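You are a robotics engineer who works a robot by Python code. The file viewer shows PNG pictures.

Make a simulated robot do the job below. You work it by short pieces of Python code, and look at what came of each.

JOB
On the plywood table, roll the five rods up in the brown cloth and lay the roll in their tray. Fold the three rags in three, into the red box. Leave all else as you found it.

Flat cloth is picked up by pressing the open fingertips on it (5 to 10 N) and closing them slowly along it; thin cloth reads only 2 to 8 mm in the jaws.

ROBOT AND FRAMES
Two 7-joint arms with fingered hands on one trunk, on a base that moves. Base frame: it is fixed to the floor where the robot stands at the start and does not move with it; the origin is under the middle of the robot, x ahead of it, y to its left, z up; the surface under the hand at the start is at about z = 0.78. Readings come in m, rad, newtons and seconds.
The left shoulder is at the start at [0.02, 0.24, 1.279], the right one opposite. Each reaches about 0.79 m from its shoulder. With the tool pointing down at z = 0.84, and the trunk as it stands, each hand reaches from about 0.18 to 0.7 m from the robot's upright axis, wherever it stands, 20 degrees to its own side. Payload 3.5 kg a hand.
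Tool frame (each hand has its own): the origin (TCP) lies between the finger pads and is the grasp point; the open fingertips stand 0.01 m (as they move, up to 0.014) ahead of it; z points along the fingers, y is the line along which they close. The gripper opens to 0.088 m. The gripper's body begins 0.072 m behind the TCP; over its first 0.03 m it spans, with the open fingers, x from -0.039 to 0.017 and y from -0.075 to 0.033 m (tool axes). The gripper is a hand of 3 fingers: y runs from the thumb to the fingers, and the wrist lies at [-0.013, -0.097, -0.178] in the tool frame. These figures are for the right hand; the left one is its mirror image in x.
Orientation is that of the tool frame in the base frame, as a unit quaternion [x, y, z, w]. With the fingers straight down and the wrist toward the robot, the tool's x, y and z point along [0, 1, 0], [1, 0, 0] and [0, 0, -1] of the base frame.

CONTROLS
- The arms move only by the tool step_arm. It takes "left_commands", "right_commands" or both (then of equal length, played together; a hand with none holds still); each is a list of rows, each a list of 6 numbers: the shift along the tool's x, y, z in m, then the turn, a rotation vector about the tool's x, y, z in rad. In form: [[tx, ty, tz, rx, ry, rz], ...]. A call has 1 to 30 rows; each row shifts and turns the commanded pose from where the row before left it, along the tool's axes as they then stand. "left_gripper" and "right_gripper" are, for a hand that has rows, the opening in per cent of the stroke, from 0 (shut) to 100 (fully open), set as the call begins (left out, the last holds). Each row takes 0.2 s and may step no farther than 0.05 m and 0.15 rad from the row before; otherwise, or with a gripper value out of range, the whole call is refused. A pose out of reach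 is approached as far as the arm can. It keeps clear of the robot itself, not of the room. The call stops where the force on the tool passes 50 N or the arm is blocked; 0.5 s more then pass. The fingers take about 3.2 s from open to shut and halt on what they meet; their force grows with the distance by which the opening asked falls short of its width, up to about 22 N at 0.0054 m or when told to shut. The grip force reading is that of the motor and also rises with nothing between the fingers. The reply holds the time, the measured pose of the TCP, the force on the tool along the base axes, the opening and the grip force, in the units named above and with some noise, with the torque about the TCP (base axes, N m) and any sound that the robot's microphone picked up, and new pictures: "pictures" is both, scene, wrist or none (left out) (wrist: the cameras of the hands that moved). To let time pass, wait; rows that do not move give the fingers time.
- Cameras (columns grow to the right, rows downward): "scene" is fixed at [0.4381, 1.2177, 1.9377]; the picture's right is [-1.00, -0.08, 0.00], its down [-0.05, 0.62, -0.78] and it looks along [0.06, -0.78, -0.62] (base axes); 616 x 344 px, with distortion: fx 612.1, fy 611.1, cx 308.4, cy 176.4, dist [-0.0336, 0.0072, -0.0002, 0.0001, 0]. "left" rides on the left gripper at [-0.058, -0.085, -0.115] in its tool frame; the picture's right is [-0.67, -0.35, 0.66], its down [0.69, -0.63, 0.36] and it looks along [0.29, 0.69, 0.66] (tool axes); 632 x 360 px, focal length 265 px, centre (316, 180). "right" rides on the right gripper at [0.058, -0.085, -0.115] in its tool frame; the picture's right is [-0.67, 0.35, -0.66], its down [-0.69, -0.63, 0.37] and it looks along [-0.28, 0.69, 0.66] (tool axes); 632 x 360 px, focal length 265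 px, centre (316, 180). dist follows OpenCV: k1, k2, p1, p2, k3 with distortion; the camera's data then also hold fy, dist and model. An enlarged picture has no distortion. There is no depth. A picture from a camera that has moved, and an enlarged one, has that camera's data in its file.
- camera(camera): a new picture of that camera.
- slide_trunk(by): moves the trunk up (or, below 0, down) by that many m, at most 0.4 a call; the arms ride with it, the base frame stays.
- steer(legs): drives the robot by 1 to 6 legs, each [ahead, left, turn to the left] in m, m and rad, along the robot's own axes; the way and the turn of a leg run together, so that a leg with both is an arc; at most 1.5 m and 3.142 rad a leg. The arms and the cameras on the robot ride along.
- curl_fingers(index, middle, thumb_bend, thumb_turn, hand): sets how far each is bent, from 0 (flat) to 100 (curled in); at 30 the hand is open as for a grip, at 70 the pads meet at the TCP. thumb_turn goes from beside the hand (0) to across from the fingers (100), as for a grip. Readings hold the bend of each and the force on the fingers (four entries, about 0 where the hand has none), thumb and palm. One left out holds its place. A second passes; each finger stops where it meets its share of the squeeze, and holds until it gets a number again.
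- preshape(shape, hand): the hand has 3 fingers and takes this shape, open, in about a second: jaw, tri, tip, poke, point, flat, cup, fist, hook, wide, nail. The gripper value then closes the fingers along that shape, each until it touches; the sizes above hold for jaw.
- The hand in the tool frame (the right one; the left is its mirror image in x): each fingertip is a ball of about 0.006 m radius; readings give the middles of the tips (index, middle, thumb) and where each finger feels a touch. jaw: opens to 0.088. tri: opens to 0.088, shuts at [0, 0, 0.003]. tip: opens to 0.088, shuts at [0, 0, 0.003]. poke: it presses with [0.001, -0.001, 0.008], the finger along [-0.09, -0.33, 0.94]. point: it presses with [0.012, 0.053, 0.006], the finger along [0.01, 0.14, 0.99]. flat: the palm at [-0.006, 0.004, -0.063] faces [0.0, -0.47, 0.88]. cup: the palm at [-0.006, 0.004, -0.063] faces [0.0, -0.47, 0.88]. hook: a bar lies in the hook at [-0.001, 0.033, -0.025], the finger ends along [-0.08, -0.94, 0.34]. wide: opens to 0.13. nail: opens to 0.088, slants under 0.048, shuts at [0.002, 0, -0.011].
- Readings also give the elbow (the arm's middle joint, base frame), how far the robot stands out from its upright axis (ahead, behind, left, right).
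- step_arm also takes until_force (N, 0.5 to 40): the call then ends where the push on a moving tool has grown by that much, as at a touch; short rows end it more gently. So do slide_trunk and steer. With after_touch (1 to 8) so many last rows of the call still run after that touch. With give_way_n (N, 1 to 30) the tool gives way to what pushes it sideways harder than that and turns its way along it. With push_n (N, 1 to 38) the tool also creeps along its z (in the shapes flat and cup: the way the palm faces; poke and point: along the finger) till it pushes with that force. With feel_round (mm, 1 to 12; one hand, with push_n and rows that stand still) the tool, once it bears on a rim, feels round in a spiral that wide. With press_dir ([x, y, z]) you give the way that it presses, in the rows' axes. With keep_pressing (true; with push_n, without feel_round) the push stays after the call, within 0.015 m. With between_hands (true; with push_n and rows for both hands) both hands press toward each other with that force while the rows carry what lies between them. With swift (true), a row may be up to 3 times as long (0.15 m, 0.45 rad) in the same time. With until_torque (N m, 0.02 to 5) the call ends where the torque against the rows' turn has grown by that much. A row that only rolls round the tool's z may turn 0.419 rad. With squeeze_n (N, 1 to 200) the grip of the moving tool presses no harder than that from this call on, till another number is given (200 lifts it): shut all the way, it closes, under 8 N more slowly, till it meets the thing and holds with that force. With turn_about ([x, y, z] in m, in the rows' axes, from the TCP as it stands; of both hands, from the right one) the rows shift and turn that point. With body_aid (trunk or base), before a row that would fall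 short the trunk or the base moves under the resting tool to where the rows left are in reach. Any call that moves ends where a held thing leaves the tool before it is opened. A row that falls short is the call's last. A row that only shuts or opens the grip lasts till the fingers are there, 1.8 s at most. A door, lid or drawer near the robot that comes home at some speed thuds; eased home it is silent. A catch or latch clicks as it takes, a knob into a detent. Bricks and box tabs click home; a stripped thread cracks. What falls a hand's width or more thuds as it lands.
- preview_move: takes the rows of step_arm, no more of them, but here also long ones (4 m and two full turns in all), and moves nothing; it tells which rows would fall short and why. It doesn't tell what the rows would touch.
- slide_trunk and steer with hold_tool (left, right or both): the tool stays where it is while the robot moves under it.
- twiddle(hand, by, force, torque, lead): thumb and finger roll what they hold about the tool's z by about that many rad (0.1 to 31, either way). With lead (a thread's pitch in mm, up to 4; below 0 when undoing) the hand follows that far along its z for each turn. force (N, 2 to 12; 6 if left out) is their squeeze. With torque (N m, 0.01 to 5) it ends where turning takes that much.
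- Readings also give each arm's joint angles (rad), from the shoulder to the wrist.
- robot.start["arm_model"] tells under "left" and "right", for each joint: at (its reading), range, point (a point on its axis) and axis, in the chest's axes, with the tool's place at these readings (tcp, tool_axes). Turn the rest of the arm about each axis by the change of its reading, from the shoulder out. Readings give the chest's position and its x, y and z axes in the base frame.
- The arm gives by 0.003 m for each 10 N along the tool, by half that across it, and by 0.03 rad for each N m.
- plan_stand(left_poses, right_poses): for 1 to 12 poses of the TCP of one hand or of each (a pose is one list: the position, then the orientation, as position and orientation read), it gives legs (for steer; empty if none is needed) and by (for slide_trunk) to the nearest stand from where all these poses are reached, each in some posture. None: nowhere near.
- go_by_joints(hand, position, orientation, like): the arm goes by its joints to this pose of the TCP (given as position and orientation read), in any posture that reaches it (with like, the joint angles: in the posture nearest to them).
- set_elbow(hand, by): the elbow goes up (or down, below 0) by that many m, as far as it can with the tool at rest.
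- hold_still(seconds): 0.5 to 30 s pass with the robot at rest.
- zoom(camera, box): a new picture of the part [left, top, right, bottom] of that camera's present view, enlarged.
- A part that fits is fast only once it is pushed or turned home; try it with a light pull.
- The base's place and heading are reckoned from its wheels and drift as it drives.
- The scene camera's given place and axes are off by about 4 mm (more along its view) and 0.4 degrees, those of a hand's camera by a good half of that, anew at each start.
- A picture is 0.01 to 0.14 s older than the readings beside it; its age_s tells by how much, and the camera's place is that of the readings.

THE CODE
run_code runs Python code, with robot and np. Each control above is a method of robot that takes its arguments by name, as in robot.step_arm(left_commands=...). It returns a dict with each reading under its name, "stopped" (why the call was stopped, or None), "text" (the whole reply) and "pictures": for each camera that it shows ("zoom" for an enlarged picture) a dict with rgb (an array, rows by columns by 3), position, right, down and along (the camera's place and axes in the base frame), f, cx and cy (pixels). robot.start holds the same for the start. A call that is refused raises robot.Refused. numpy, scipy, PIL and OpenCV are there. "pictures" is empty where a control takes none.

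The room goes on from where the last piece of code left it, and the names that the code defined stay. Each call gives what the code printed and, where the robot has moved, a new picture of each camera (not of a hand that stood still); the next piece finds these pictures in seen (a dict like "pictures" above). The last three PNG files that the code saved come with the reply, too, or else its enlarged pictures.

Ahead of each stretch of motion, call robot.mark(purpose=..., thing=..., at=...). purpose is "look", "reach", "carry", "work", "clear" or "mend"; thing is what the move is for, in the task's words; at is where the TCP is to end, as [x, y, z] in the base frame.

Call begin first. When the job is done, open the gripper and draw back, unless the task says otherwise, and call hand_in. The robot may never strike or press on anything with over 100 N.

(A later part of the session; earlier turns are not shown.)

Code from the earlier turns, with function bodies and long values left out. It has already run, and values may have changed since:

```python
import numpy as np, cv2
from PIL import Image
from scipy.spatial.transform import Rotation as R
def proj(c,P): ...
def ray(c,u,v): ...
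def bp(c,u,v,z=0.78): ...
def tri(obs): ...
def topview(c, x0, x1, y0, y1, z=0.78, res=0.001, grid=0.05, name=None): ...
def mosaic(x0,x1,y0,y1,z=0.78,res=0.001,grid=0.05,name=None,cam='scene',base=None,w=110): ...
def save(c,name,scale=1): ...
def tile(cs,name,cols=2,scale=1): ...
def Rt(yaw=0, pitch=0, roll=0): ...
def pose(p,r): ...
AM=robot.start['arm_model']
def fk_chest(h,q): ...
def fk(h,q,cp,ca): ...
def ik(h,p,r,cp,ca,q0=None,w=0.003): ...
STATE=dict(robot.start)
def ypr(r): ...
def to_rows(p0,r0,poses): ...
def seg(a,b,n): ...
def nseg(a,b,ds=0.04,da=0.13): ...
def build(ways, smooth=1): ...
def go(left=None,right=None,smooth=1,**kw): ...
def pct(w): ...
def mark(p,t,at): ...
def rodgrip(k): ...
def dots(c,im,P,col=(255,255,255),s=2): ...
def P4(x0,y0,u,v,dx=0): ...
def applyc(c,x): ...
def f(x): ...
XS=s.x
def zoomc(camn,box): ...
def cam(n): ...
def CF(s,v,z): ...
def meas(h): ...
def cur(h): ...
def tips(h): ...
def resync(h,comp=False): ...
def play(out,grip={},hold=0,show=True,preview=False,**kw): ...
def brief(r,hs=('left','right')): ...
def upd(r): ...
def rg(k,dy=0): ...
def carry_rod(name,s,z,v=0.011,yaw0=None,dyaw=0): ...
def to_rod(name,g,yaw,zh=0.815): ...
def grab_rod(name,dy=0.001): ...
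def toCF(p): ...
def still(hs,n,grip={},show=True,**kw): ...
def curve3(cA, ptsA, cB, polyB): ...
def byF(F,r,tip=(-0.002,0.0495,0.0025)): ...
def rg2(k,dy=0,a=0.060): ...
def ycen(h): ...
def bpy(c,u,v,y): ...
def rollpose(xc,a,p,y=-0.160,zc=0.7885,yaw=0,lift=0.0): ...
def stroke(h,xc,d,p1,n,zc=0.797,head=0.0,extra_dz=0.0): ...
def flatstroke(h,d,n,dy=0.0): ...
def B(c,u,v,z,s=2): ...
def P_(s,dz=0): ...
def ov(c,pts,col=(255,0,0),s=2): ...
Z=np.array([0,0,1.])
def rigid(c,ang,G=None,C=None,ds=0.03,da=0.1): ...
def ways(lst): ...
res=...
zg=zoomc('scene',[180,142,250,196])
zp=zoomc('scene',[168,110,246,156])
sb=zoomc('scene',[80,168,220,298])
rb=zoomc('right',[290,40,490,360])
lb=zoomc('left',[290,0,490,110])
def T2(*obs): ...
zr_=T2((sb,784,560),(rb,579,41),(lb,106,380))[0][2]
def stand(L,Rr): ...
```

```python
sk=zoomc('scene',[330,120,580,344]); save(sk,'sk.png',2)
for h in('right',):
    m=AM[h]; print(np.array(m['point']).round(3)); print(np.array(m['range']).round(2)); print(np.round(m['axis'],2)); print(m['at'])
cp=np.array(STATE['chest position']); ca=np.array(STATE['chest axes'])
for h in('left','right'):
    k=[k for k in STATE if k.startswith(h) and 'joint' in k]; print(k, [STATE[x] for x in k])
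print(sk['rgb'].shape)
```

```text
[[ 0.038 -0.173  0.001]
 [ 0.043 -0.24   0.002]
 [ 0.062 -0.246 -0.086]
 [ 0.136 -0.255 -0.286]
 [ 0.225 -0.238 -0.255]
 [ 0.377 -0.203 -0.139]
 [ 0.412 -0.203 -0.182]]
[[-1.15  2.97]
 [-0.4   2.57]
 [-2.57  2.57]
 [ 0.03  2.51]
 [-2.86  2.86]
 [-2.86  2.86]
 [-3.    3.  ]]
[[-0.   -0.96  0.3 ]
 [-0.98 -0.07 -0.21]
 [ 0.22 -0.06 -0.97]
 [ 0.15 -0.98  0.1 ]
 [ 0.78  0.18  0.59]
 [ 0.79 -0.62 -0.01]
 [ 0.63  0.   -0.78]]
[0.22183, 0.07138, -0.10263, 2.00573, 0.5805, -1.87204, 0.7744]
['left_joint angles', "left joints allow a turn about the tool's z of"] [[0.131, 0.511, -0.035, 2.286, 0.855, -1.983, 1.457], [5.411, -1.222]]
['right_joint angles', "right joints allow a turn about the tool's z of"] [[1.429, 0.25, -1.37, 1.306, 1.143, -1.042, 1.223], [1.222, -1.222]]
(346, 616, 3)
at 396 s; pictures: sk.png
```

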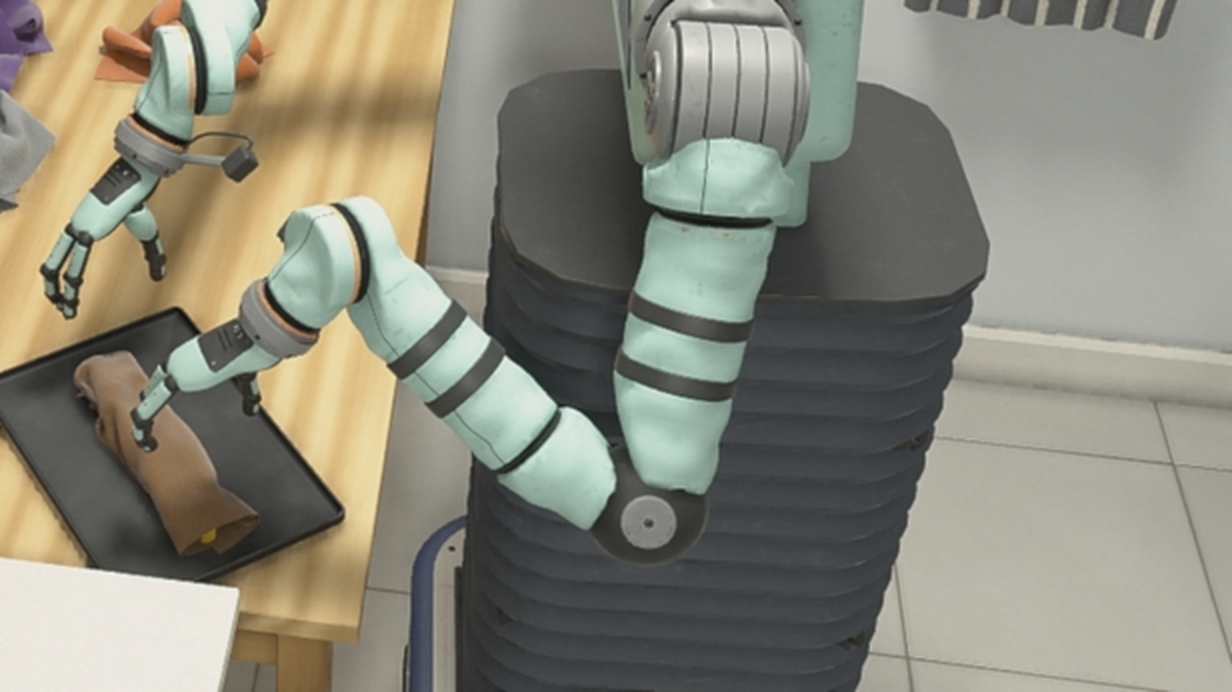

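```python
for z in(0.78,0.82,0.86,0.9):
    print(z,[B(sk,u,v,z)[:2].tolist() for u,v in[(498,115),(503,235),(585,69),(570,287),(988,255),(930,302)]])
print('table edge',[B(sk,u,v,0.78)[:2].tolist() for u,v in[(455,5),(425,215),(358,628)]])
print('base front', [B(sk,u,v,0.25)[:2].tolist() for u,v in[(410,600),(425,550),(462,518)]])
q=np.array(STATE['right_joint angles']); 
for q4 in(0.03,0.1,0.3,0.5,0.7,1.0):
    qq=q.copy(); qq[3]=q4; p,Rm,pts=fk('right',qq,cp,ca); print(q4,np.linalg.norm(pts[5]-pts[1]).round(3),np.linalg.norm(pts[6]-pts[1]).round(3))
p,Rm,pts=fk('right',q,cp,ca); print(p,meas('right')[0]); print(((pts-p)@Rm).round(3)); print(pts.round(3))
```

```text
0.78 [[0.3064, -0.3761], [0.3058, -0.1801], [0.2109, -0.4687], [0.2454, -0.1096], [-0.1539, -0.1897], [-0.0852, -0.1168]]
0.82 [[0.311, -0.3209], [0.3104, -0.1317], [0.2187, -0.4103], [0.2521, -0.0636], [-0.1335, -0.141], [-0.0671, -0.0706]]
0.86 [[0.3155, -0.2657], [0.315, -0.0833], [0.2266, -0.3519], [0.2587, -0.0176], [-0.113, -0.0922], [-0.049, -0.0244]]
0.9 [[0.32, -0.2105], [0.3195, -0.0349], [0.2344, -0.2935], [0.2654, 0.0283], [-0.0925, -0.0435], [-0.0309, 0.0219]]
table edge [[0.3504, -0.5839], [0.3809, -0.2042], [0.4275, 0.3004]]
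base front [[0.3657, -0.1652], [0.3494, -0.2399], [0.3062, -0.2926]]
0.03 0.588 0.624
0.1 0.589 0.627
0.3 0.589 0.629
0.5 0.583 0.625
0.7 0.571 0.614
1.0 0.543 0.588
[0.6514 0.0249 0.8695] [0.6524 0.0252 0.8679]
[[ 0.044 -0.558 -0.303]
 [-0.018 -0.577 -0.322]
 [-0.07  -0.507 -0.302]
 [-0.17  -0.327 -0.248]
 [-0.135 -0.241 -0.222]
 [-0.013 -0.097 -0.178]
 [-0.013 -0.064 -0.134]]
[[ 0.185 -0.292  1.165]
 [ 0.207 -0.354  1.179]
 [ 0.294 -0.354  1.155]
 [ 0.496 -0.324  1.096]
 [ 0.544 -0.243  1.075]
 [ 0.587 -0.056  1.044]
 [ 0.612 -0.033  1.001]]
at 396 s; pictures: none, as the robot has not moved
```

```python
tgt=np.array([0.625,-0.39,0.90])
mark('reach','orange rag',tgt)
o=build({'right':[([0.64,-0.15,0.905],Rt(28,0,2),0.045),(tgt,Rt(10,0,0),0.045)]})
res=play(o,grip={'right':pct(0.028)})
mosaic(0.50,0.80,-0.62,-0.33,z=0.785,res=0.0004,grid=0.05,name='m.png')
zo=zoomc('scene',[250,108,320,155]); save(zo,'zo.png',2)
cr=cam('right'); save(cr,'r.png',2)
```

```text
err right [-0.7 -0.3 -0.7]
t 399.6 stopped None
  right [ 0.6243 -0.3903  0.8993] ypr [10.  -0.1  0.2] F [0.4, -0.6, 0.1] gap 0.0271 gf 0.0 ff [0.0, 0.0, 0.1, 0.0, 0.1, 0.1] elb [0.351, -0.621, 1.181]
at 400 s; pictures: scene, right, m.png, zo.png, r.png
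```

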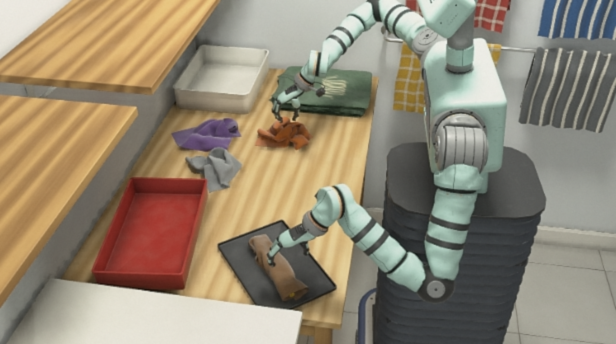

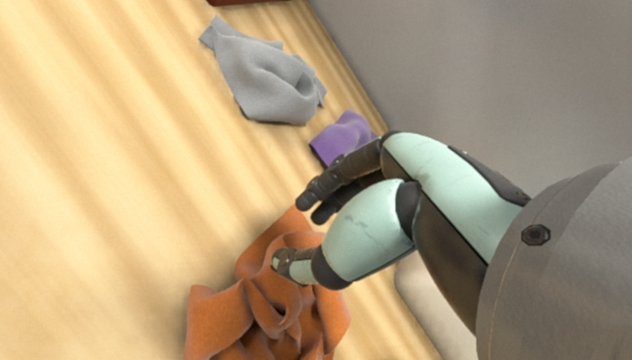

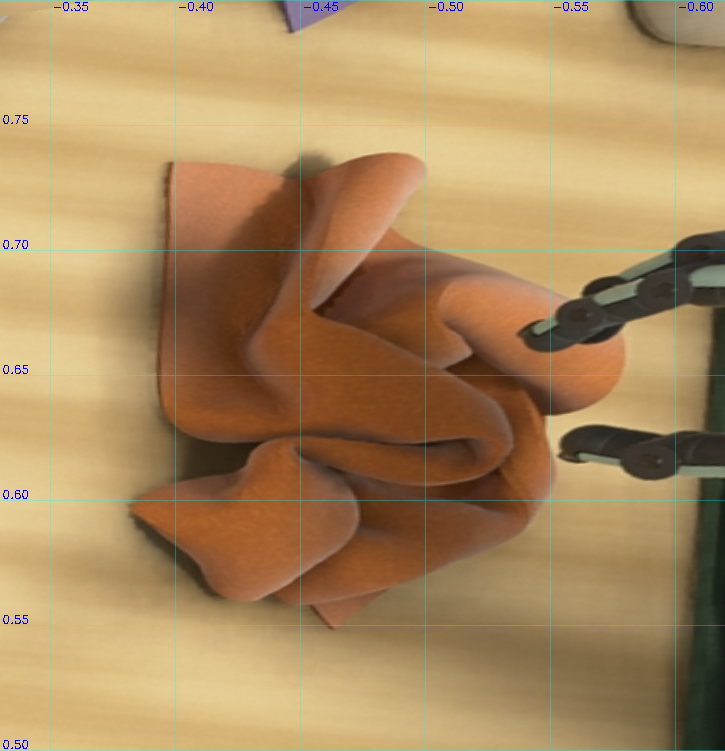

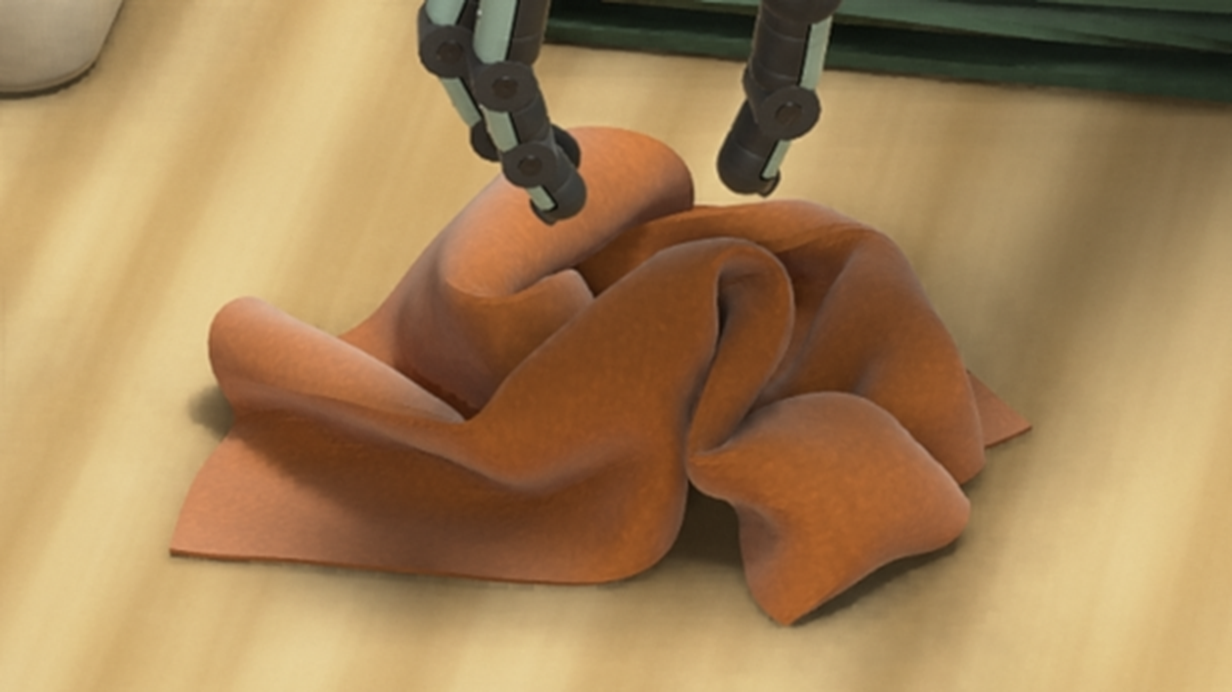

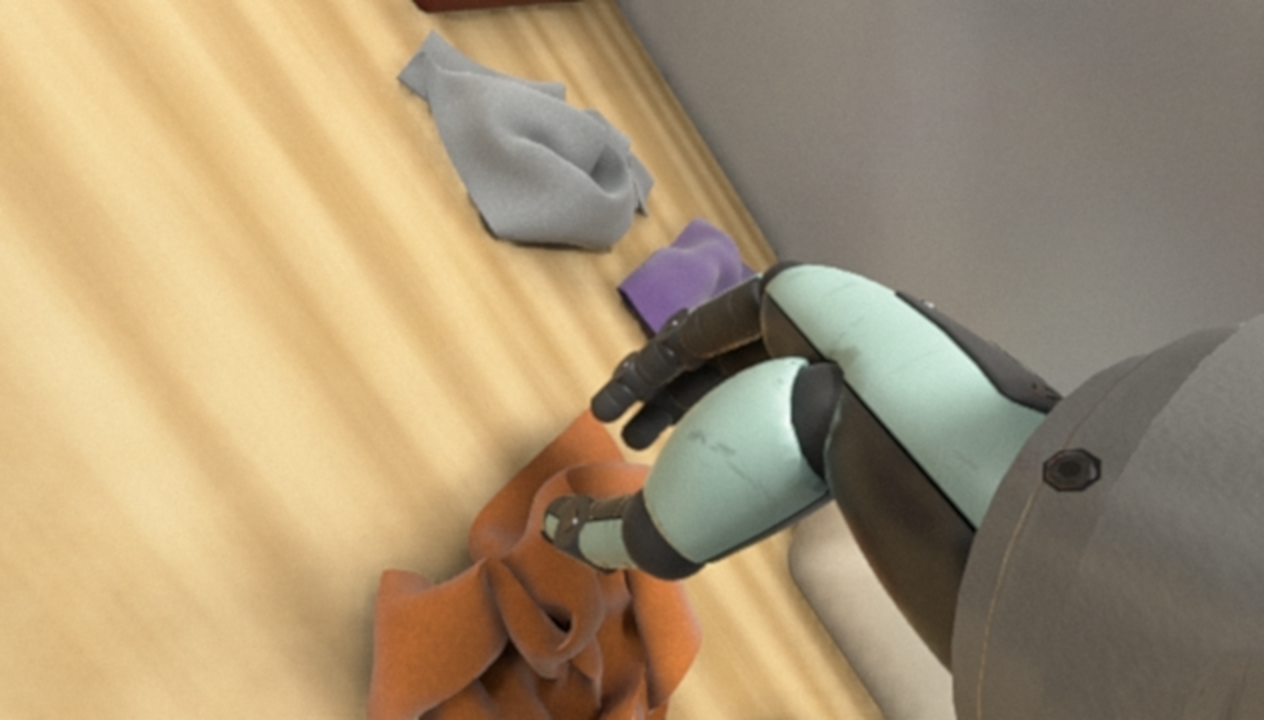

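```python
def chest(bx,by,t,hd=0):
    a=np.radians(1.7+47.5*(-t)); Q=R.from_euler('z',hd)*R.from_euler('y',a)
    return np.array([bx,by,0])+R.from_euler('z',hd).apply([-0.02+0.247*(-t),0,1.279+t]), Q.as_matrix().T
def tilt(yaw,t,roll=0,pitch=0): return R.from_euler('y',-t,degrees=True)*Rt(yaw,pitch,roll)
def wd(h,p,r,st):
    cp,ca=chest(*st); s=cp+ca.T@np.array([0.043,0.24 if h=='left' else -0.24,0.002]); w=np.array(p)+r.apply([0.013 if h=='left' else -0.013,-0.097,-0.178]); return round(float(np.linalg.norm(w-s)),3)
def chk(h,p,r,st,q0=None):
    q,e,ea,pts=ik(h,np.array(p),r,*chest(*st),q0=q0 if q0 is not None else STATE[h+'_joint angles']); return wd(h,p,r,st),round(e,4),round(ea,3),'elbow',pts[3].round(2),q.round(2)
for t in(-0.11,-0.18,-0.25):
    st=(0.185,-0.06,t); print(t)
    for yaw in(110,135): print('  O1',yaw,chk('right',[0.712,-0.42,0.79],Rt(yaw),st))
    print('  box R',chk('right',[0.925,-0.085,0.797],tilt(45,15),st)); print('  box L',chk('left',[0.915,0.155,0.797],tilt(-45,15),st))
    print('  hi R',chk('right',[0.87,-0.085,1.14],tilt(45,40),st))
    print('  near R',chk('right',[0.52,-0.2,1.1],tilt(45,20),st))
    print('  O2 L',chk('left',[0.68,-0.15,0.79],Rt(-45),st))
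```

```text
-0.11
  O1 110 (0.596, np.float64(0.001), np.float64(0.006), 'elbow', array([ 0.52, -0.42,  1.1 ]), array([ 1.36,  0.74, -2.34,  0.46, -0.47,  1.71,  0.23]))
  O1 135 (0.616, np.float64(0.008), np.float64(0.042), 'elbow', array([ 0.52, -0.39,  1.08]), array([ 1.33,  0.59, -2.51,  0.23, -0.64,  2.02, -0.24]))
  box R (0.639, np.float64(0.0292), np.float64(0.073), 'elbow', array([ 0.52, -0.23,  1.06]), array([ 1.32,  0.09, -0.97,  0.21,  1.68, -0.43, -0.73]))
  box L (0.617, np.float64(0.0111), np.float64(0.037), 'elbow', array([0.53, 0.2 , 1.06]), array([ 1.19,  0.29,  0.16,  0.22,  1.15, -0.81, -1.15]))
  hi R (0.5, np.float64(0.0001), np.float64(0.0), 'elbow', array([ 0.53, -0.39,  1.23]), array([ 1.73,  0.79, -1.35,  1.44,  0.96, -0.73,  0.76]))
  near R (0.188, np.float64(0.0382), np.float64(0.192), 'elbow', array([ 0.48, -0.45,  1.05]), array([ 0.97,  0.71, -0.08,  2.46,  2.26, -2.54,  1.44]))
  O2 L (0.501, np.float64(0.0001), np.float64(0.0), 'elbow', array([0.43, 0.14, 0.93]), array([ 0.76,  0.02, -0.66,  1.35,  0.74, -1.35,  0.49]))
-0.18
  O1 110 (0.56, np.float64(0.0003), np.float64(0.002), 'elbow', array([ 0.52, -0.47,  1.12]), array([ 1.66,  1.02, -2.3 ,  0.94, -0.57,  1.53,  0.41]))
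  O1 135 (0.58, np.float64(0.0005), np.float64(0.004), 'elbow', array([ 0.54, -0.43,  1.11]), array([ 1.67,  0.84, -2.43,  0.74, -0.72,  1.84, -0.08]))
  box R (0.602, np.float64(0.0011), np.float64(0.004), 'elbow', array([ 0.56, -0.26,  1.02]), array([ 1.43,  0.23, -0.99,  0.43,  1.56, -0.64, -0.37]))
  box L (0.579, np.float64(0.0004), np.float64(0.001), 'elbow', array([0.52, 0.23, 0.95]), array([ 1.09,  0.37,  0.  ,  0.76,  1.16, -1.15, -0.64]))
  hi R (0.5, np.float64(0.0001), np.float64(0.001), 'elbow', array([ 0.55, -0.39,  1.19]), array([ 1.87,  0.85, -1.25,  1.47,  1.18, -0.88,  0.65]))
  near R (0.217, np.float64(0.0269), np.float64(0.134), 'elbow', array([ 0.51, -0.48,  1.09]), array([ 1.33,  0.95, -0.09,  2.46,  2.46, -2.42,  1.6 ]))
  O2 L (0.464, np.float64(0.0001), np.float64(0.0), 'elbow', array([0.45, 0.14, 0.87]), array([ 0.84,  0.03, -0.6 ,  1.57,  0.86, -1.66,  0.65]))
-0.25
  O1 110 (0.533, np.float64(0.0001), np.float64(0.001), 'elbow', array([ 0.47, -0.53,  0.96]), array([ 1.04,  1.13, -0.61,  1.17,  2.67, -2.15, -0.94]))
  O1 135 (0.553, np.float64(0.0026), np.float64(0.032), 'elbow', array([ 0.5 , -0.5 ,  0.97]), array([ 1.17,  1.06, -0.74,  1.07,  2.81, -2.48, -1.09]))
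  box R (0.573, np.float64(0.0003), np.float64(0.001), 'elbow', array([ 0.58, -0.32,  0.98]), array([ 1.55,  0.49, -1.16,  0.89,  1.46, -0.76,  0.1 ]))
  box L (0.549, np.float64(0.0002), np.float64(0.001), 'elbow', array([0.54, 0.25, 0.88]), array([ 1.11,  0.45,  0.  ,  1.07,  1.2 , -1.4 , -0.35]))
  hi R (0.51, np.float64(0.0001), np.float64(0.001), 'elbow', array([ 0.56, -0.39,  1.14]), array([ 2.01,  0.86, -1.14,  1.43,  1.36, -1.03,  0.55]))
  near R (0.264, np.float64(0.0055), np.float64(0.026), 'elbow', array([ 0.48, -0.51,  1.11]), array([ 1.67,  1.27, -0.19,  2.46,  2.45, -2.07,  1.49]))
  O2 L (0.436, np.float64(0.0001), np.float64(0.0), 'elbow', array([0.49, 0.12, 0.81]), array([ 0.97,  0.01, -0.53,  1.73,  1.01, -1.98,  0.84]))
at 400 s; pictures: none, as the robot has not moved
```

```python
mark('reach','orange rag',[0.712,-0.42,0.79])
o=build({'left':[([0.58,0.08,0.95],Rt(-30,0,0),0.045,0.14)],'right':[([0.665,-0.465,0.945],Rt(100,0,0),0.045,0.14)]})
play(o,preview=True)
res=play(o,grip={'left':pct(0.028)})
if not res['stopped']:
    res=upd(robot.steer(legs=[[0.045,0.062,0.006]])); brief(res); print(STATE['robot x, y, heading'])
if not res['stopped']:
    res=upd(robot.slide_trunk(by=-0.07)); brief(res)
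print(STATE['chest position'],STATE['chest axes'][0],STATE['trunk travel left (down, up)'])
resync('left'); resync('right')
zo=zoomc('scene',[235,85,335,160]); save(zo,'zo.png',2)
```

```text
12 rows; every row is in reach
  err left [ 1.1  0.3 -0.2]
  err right [-1.  -0.4  0.2]
t 403.2 stopped None
  left [0.5811 0.0803 0.9498] ypr [-29.8  -0.1  -0.1] F [-0.8, 0.7, 1.6] gap 0.0278 gf 0.1 ff [0.0, 0.0, 0.0, 0.0, 0.0, 0.1] elb [0.329, 0.297, 0.961]
  right [ 0.664  -0.4654  0.9452] ypr [99.8  0.2 -0. ] F [-0.3, 0.1, 0.0] gap 0.0271 gf 0.1 ff [0.0, 0.0, 0.1, 0.0, 0.1, 0.0] elb [0.405, -0.582, 1.155]
t 404.9 stopped None
  left [0.6246 0.1447 0.9492] ypr [-29.5  -0.1  -0.2] F [-0.7, 1.6, -0.4] gap 0.0278 gf 0.0 ff [0.0, 0.0, 0.0, 0.1, 0.0, 0.0] elb [0.371, 0.36, 0.961]
  right [ 0.7111 -0.3999  0.9453] ypr [100.1   0.2  -0. ] F [-0.4, -0.6, -0.1] gap 0.0271 gf 0.1 ff [0.1, 0.0, 0.0, 0.1, 0.1, 0.1] elb [0.452, -0.519, 1.156]
[0.1812, -0.0569, 0.004]
t 406.3 stopped None
  left [0.6237 0.1436 0.8809] ypr [-29.3  -0.4  -0.2] F [-0.1, 2.2, -1.2] gap 0.0278 gf 0.1 ff [0.0, 0.0, 0.0, 0.0, 0.0, 0.0] elb [0.396, 0.446, 1.024]
  right [ 0.7103 -0.4013  0.8766] ypr [100.1   0.2  -0. ] F [1.2, -0.4, -0.4] gap 0.0271 gf 0.0 ff [0.1, 0.0, 0.0, 0.1, 0.0, 0.0] elb [0.452, -0.535, 1.041]
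[0.2187, -0.0591, 1.0937] [0.9778, 0.0048, -0.2094] [-0.174, 0.281]
at 406 s; pictures: scene, right, left, zo.png
```

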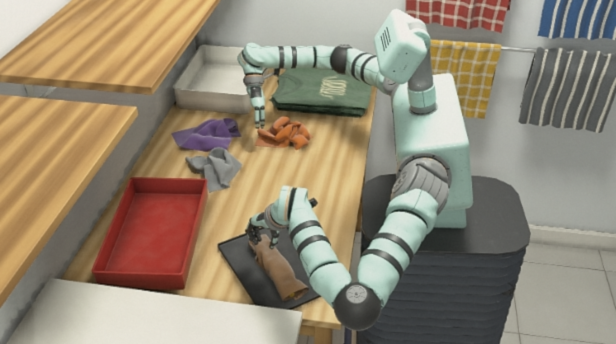

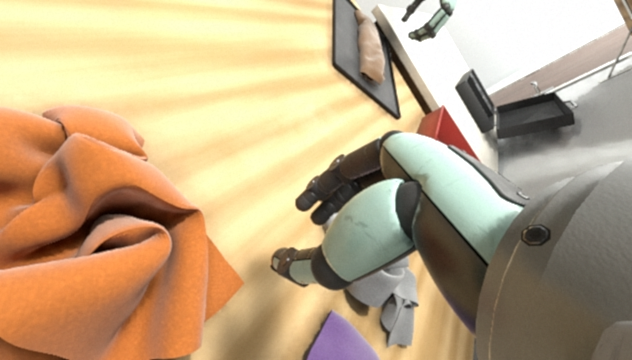

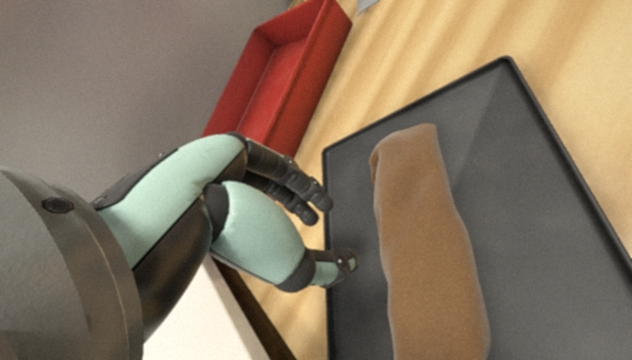

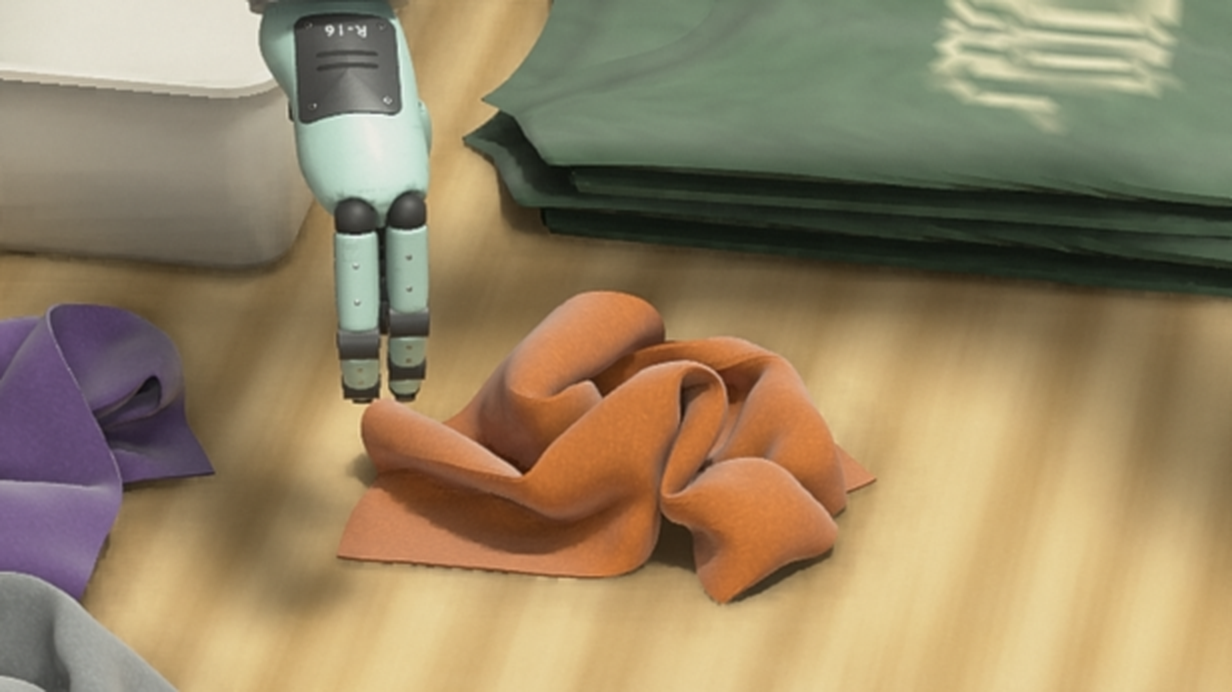

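```python
cr=cam('right'); zr=zoomc('right',[0,90,300,360]); save(zr,'zr.png',2)
print('O1 right cam',bp(cr,243,283,0.781),'scene',B(zo,337,557,0.781))
print('tips in scene',(proj(zo,tips('right'))*2).round(0))
topview(cr,0.55,0.80,-0.58,-0.33,0.781,0.0004,0.02,'t.png')
zt=zoomc('right',[335,0,425,110]); save(zt,'zt.png',1.5)
```

```text
O1 right cam [ 0.7329 -0.4079  0.781 ] scene [ 0.7359 -0.4035  0.781 ]
tips in scene [[413. 376.]
 [372. 375.]
 [394. 309.]]
at 406 s; pictures: zr.png, t.png, zt.png
```

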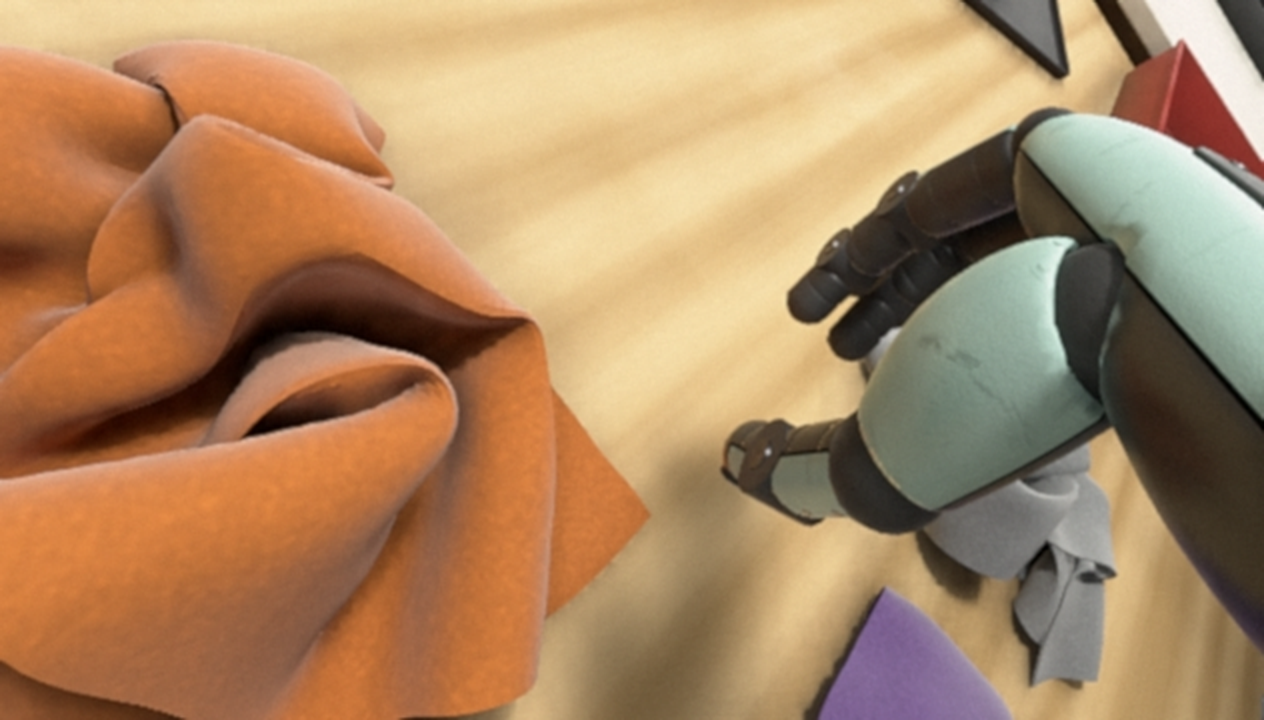

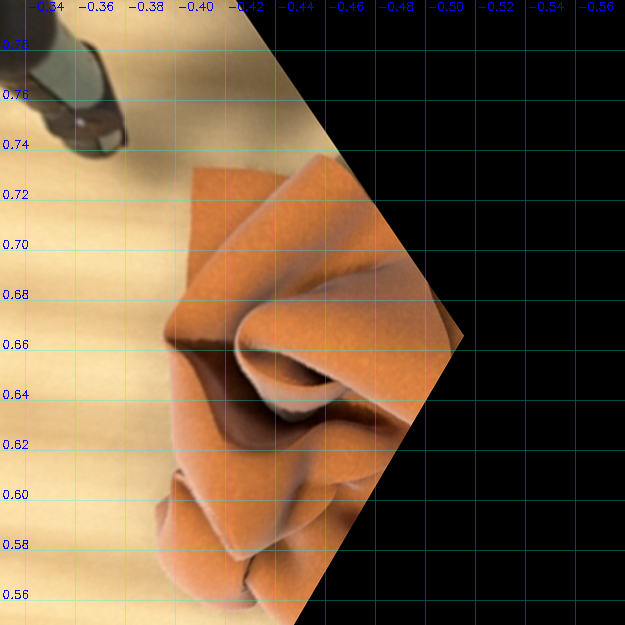

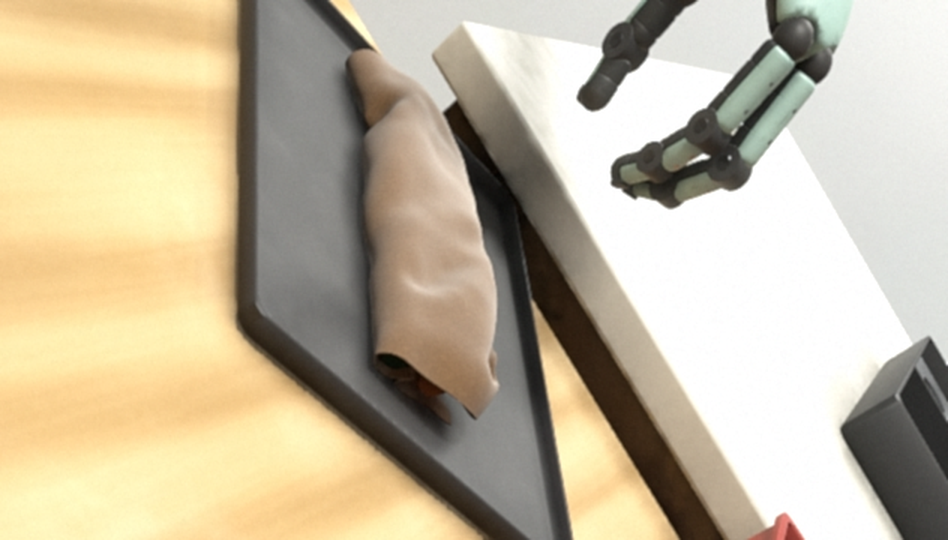

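```python
print(XS)
zl=zoomc('scene',[235,205,305,255]); q=proj(zl,tips('left'))*2; im=cv2.resize(zl['rgb'],None,fx=2,fy=2)
for u,v in q: cv2.circle(im,(int(u),int(v)),4,(255,0,0),1)
Image.fromarray(im).save('zl.png')
rr=Rt(130,-1,0); P=np.array([0.715,-0.428,0.7915])
o=build({'right':[(P+[0.002,0.006,0.035],rr,0.025,0.13),(P+Z*0.003,rr,0.01)]}); play(o,preview=True)
```

```text
[-0.0055  0.0051  0.0006 -0.0005  0.0017 -0.0016]
9 rows; every row is in reach
at 406 s; pictures: scene, zl.png
```

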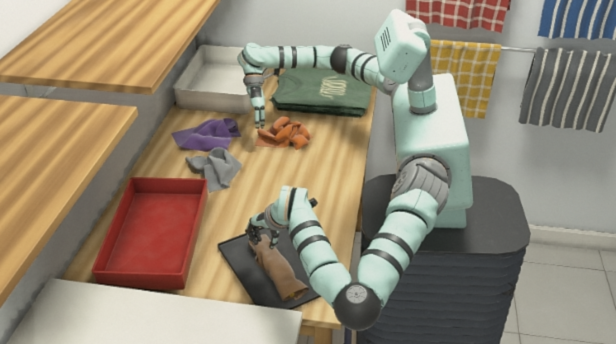

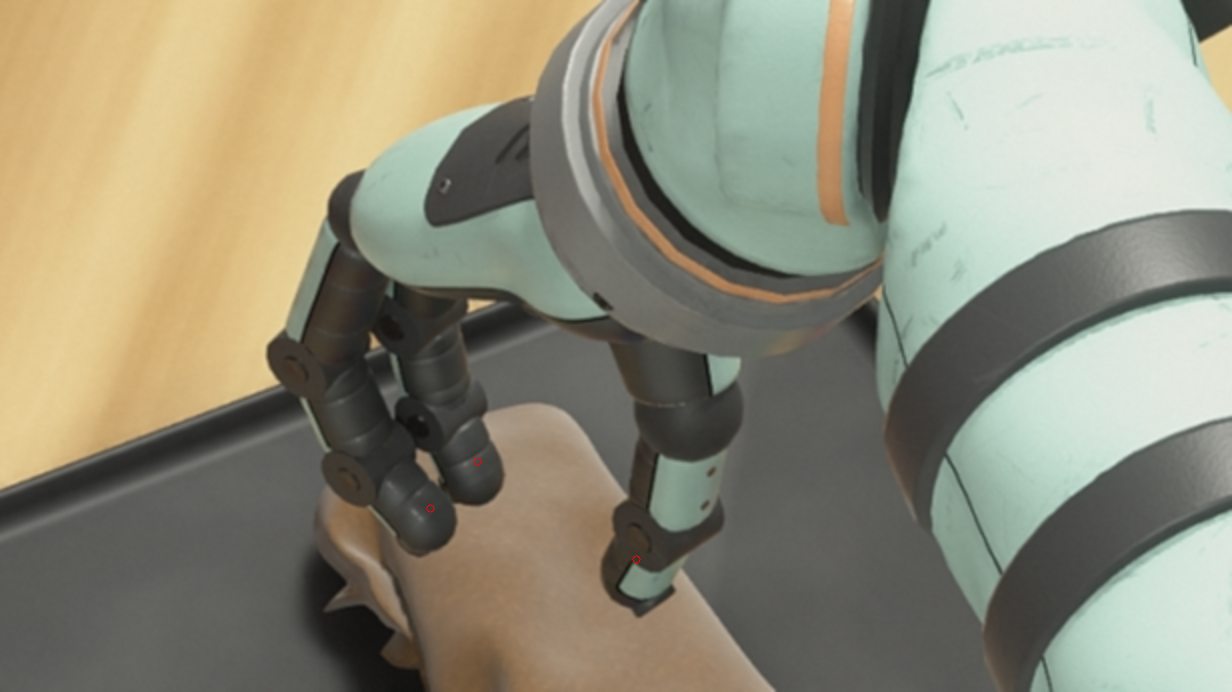

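```python
XS=np.array(XS)+[0,0,0,-0.002,-0.0035,0]
def pinch(hs,push=5,sq=12,n1=4,n2=8):
    r=still(hs,n1,push_n=push)
    if r['stopped']: return r
    hs=[hs] if isinstance(hs,str) else hs
    return still(hs,n2,grip={h:0 for h in hs},push_n=push,squeeze_n=sq)
mark('reach','orange rag',P)
res=play(o,grip={'right':pct(0.025)})
print(tips('right'))
za=zoomc('right',[180,130,420,330])
if not res['stopped']: res=pinch('right')
zb=zoomc('right',[180,130,420,330]); tile([za,zb],'zr.png',1,1.6)
zo=zoomc('scene',[245,105,315,160]); save(zo,'zo.png',2)
```

```text
err right [ 1.   0.8 -1.1]
t 408.4 stopped None
  right [ 0.716  -0.4272  0.7934] ypr [130.   -1.   -0.1] F [-0.9, 0.0, 0.8] gap 0.0256 gf 0.0 ff [0.0, 0.0, 0.1, 0.1, 0.0, 0.0] elb [0.497, -0.483, 1.007]
[[ 0.6999 -0.416   0.7894]
 [ 0.7109 -0.4079  0.7899]
 [ 0.7281 -0.4422  0.7919]]
t 409.5 stopped None
  right [ 0.7156 -0.4271  0.7911] ypr [130.   -1.   -0.1] F [-0.56, 0.01, 2.6] gap 0.026 gf 0.1 ff [0.0, 0.0, 0.1, 0.1, 0.1, 0.1] elb [0.497, -0.481, 1.006]
t 412.9 stopped None
  right [ 0.7154 -0.4269  0.7917] ypr [130.   -1.2  -0. ] F [-0.06, 0.05, 5.23] gap 0.0 gf 11.9 ff [0.1, 0.0, 0.0, 0.0, 0.1, 0.0] elb [0.496, -0.483, 1.006]
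at 413 s; pictures: scene, right, zr.png, zo.png
```

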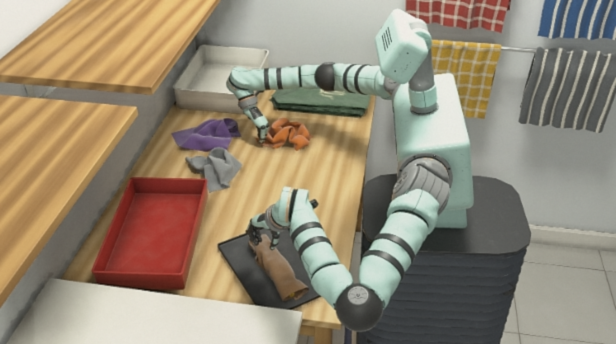

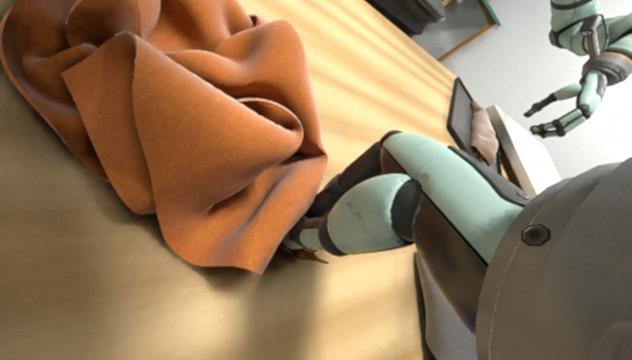

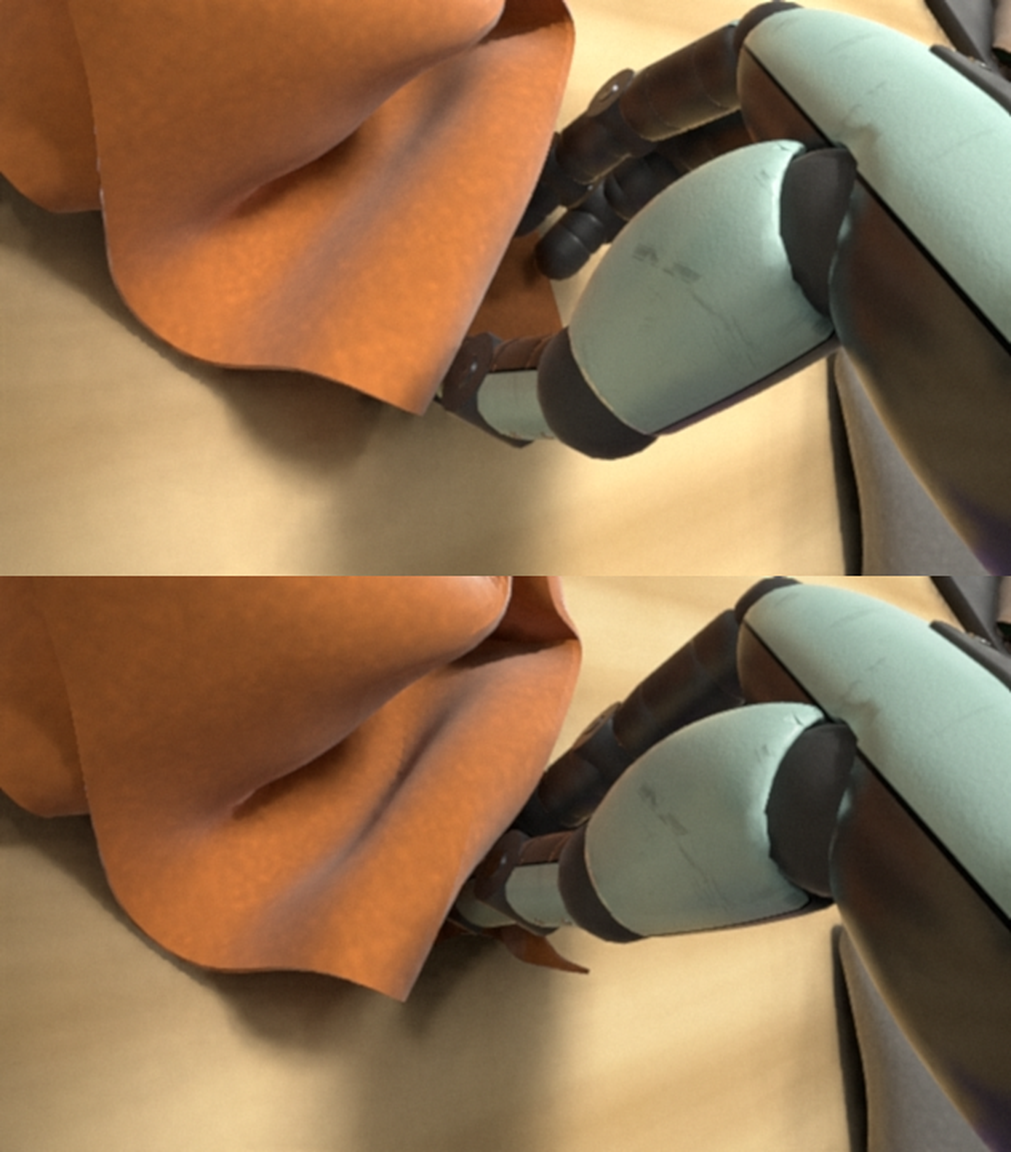

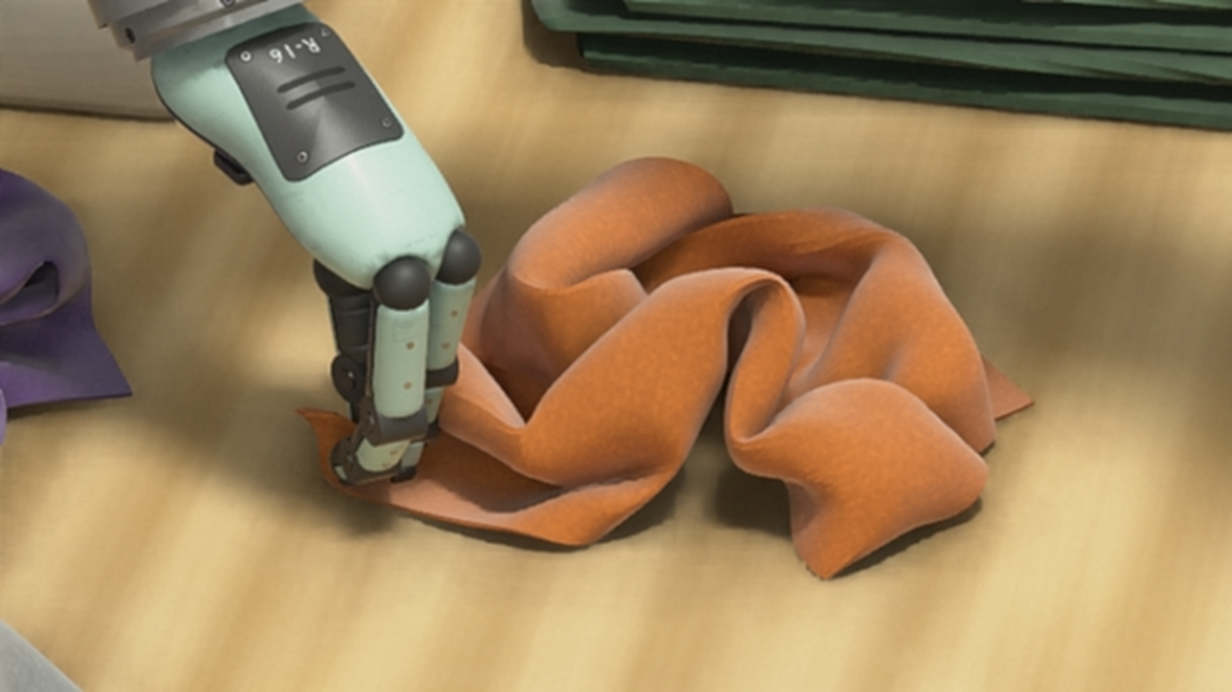

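```python
p,rr=cur('right')
w=[(p+Z*0.02,rr,0.01),([0.69,-0.42,0.92],Rt(115,0,0),0.03),([0.655,-0.35,1.10],Rt(70,0,0),0.04),([0.63,-0.27,1.19],tilt(45,10),0.04)]
o=build({'right':w}); play(o,preview=True)
mark('work','orange rag',w[-1][0])
res=play(o,hold=3)
zo=zoomc('scene',[190,0,380,190]); save(zo,'zo.png',2)
```

```text
17 rows; right hand would fall short: row 6 (row 6: joint 5 at its end (1 is at the shoulder); short by 0.009 m and 0.017 rad; another posture of the arm reaches the last pose; with body_aid the robot looks for a place from which the rows are in reach)
right fingertips at the last pose, as now bent (base frame): [[0.635, -0.267, 1.187], [0.639, -0.278, 1.189], [0.626, -0.274, 1.186]]
  err right [  62.7 -148.6 -277.2]
t 415.1 stopped None
  right [ 0.6927 -0.4186  0.9128] ypr [116.   -0.1  -0.2] F [-0.5, -0.7, -0.4] gap 0.0 gf 12.0 ff [0.0, 0.1, 0.0, 0.0, 0.0, 0.0] elb [0.46, -0.53, 1.049]
  >> right hand out of reach, approached as far as the arm can: row 6 (row 6: joint 5 at its end (1 is at the shoulder); short by 0.008 m and 0.017 rad)
at 415 s; pictures: scene, right, zo.png
```

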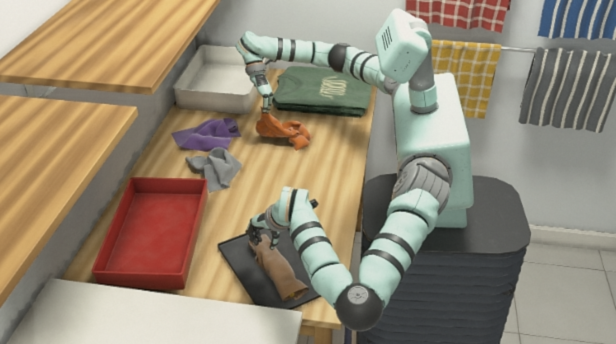

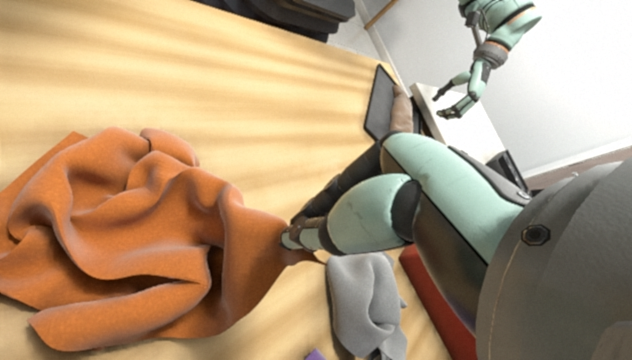

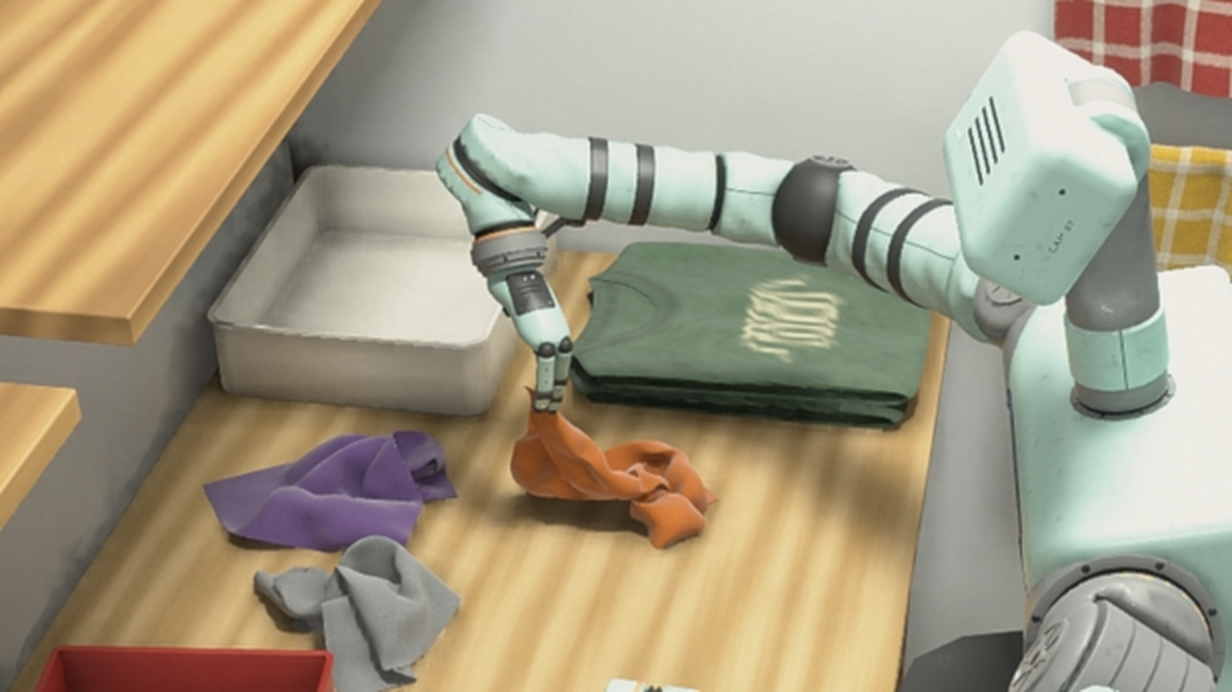

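```python
def okp(o,hold=0):
    hs=list(o); rows={h:to_rows(*cur(h),o[h]) for h in hs}; n=len(rows[hs[0]])
    if n>30: print('only first 30 of',n,'rows previewed')
    r=robot.preview_move(**{h+'_commands':rows[h][:30] for h in hs}); ok='every row is in reach' in r['text']
    print(n,'rows;',r['text'].split('\n')[0]); return ok
def safe(o,**kw):
    if okp(o): return play(o,**kw)
    print('NOT PLAYED'); return {'stopped':'not played','text':''}
print(STATE['right_joint angles'])
for w in ([([0.68,-0.41,0.96],tilt(85,5),0.03),([0.66,-0.35,1.09],tilt(55,15),0.04),([0.65,-0.28,1.19],tilt(42,25),0.04)],
          [([0.69,-0.41,0.93],tilt(80,5),0.03),([0.67,-0.36,1.06],tilt(50,20),0.04),([0.66,-0.28,1.19],tilt(42,30),0.04)]):
    o=build({'right':w})
    if okp(o): break
else: o=None
if o:
    mark('work','orange rag',w[-1][0]); res=play(o,hold=3); print(STATE['right_joint angles'])
zo=zoomc('scene',[190,0,380,190]); save(zo,'zo.png',2)
```

```text
[1.072, 1.185, -0.565, 1.248, 2.859, -2.367, -0.773]
14 rows; every row is in reach
  err right [ 1.1  1.  -0.3]
t 421.8 stopped None
  right [ 0.6511 -0.279   1.1897] ypr [ 44.4  18.2 -17.1] F [0.05, -0.51, -0.88] gap 0.0 gf 11.9 ff [0.0, 0.0, 0.0, 0.0, 0.0, 0.1] elb [0.394, -0.563, 1.174]
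[1.417, 1.587, -0.363, 2.136, 2.056, -1.468, 0.684]
at 422 s; pictures: scene, right, zo.png
```

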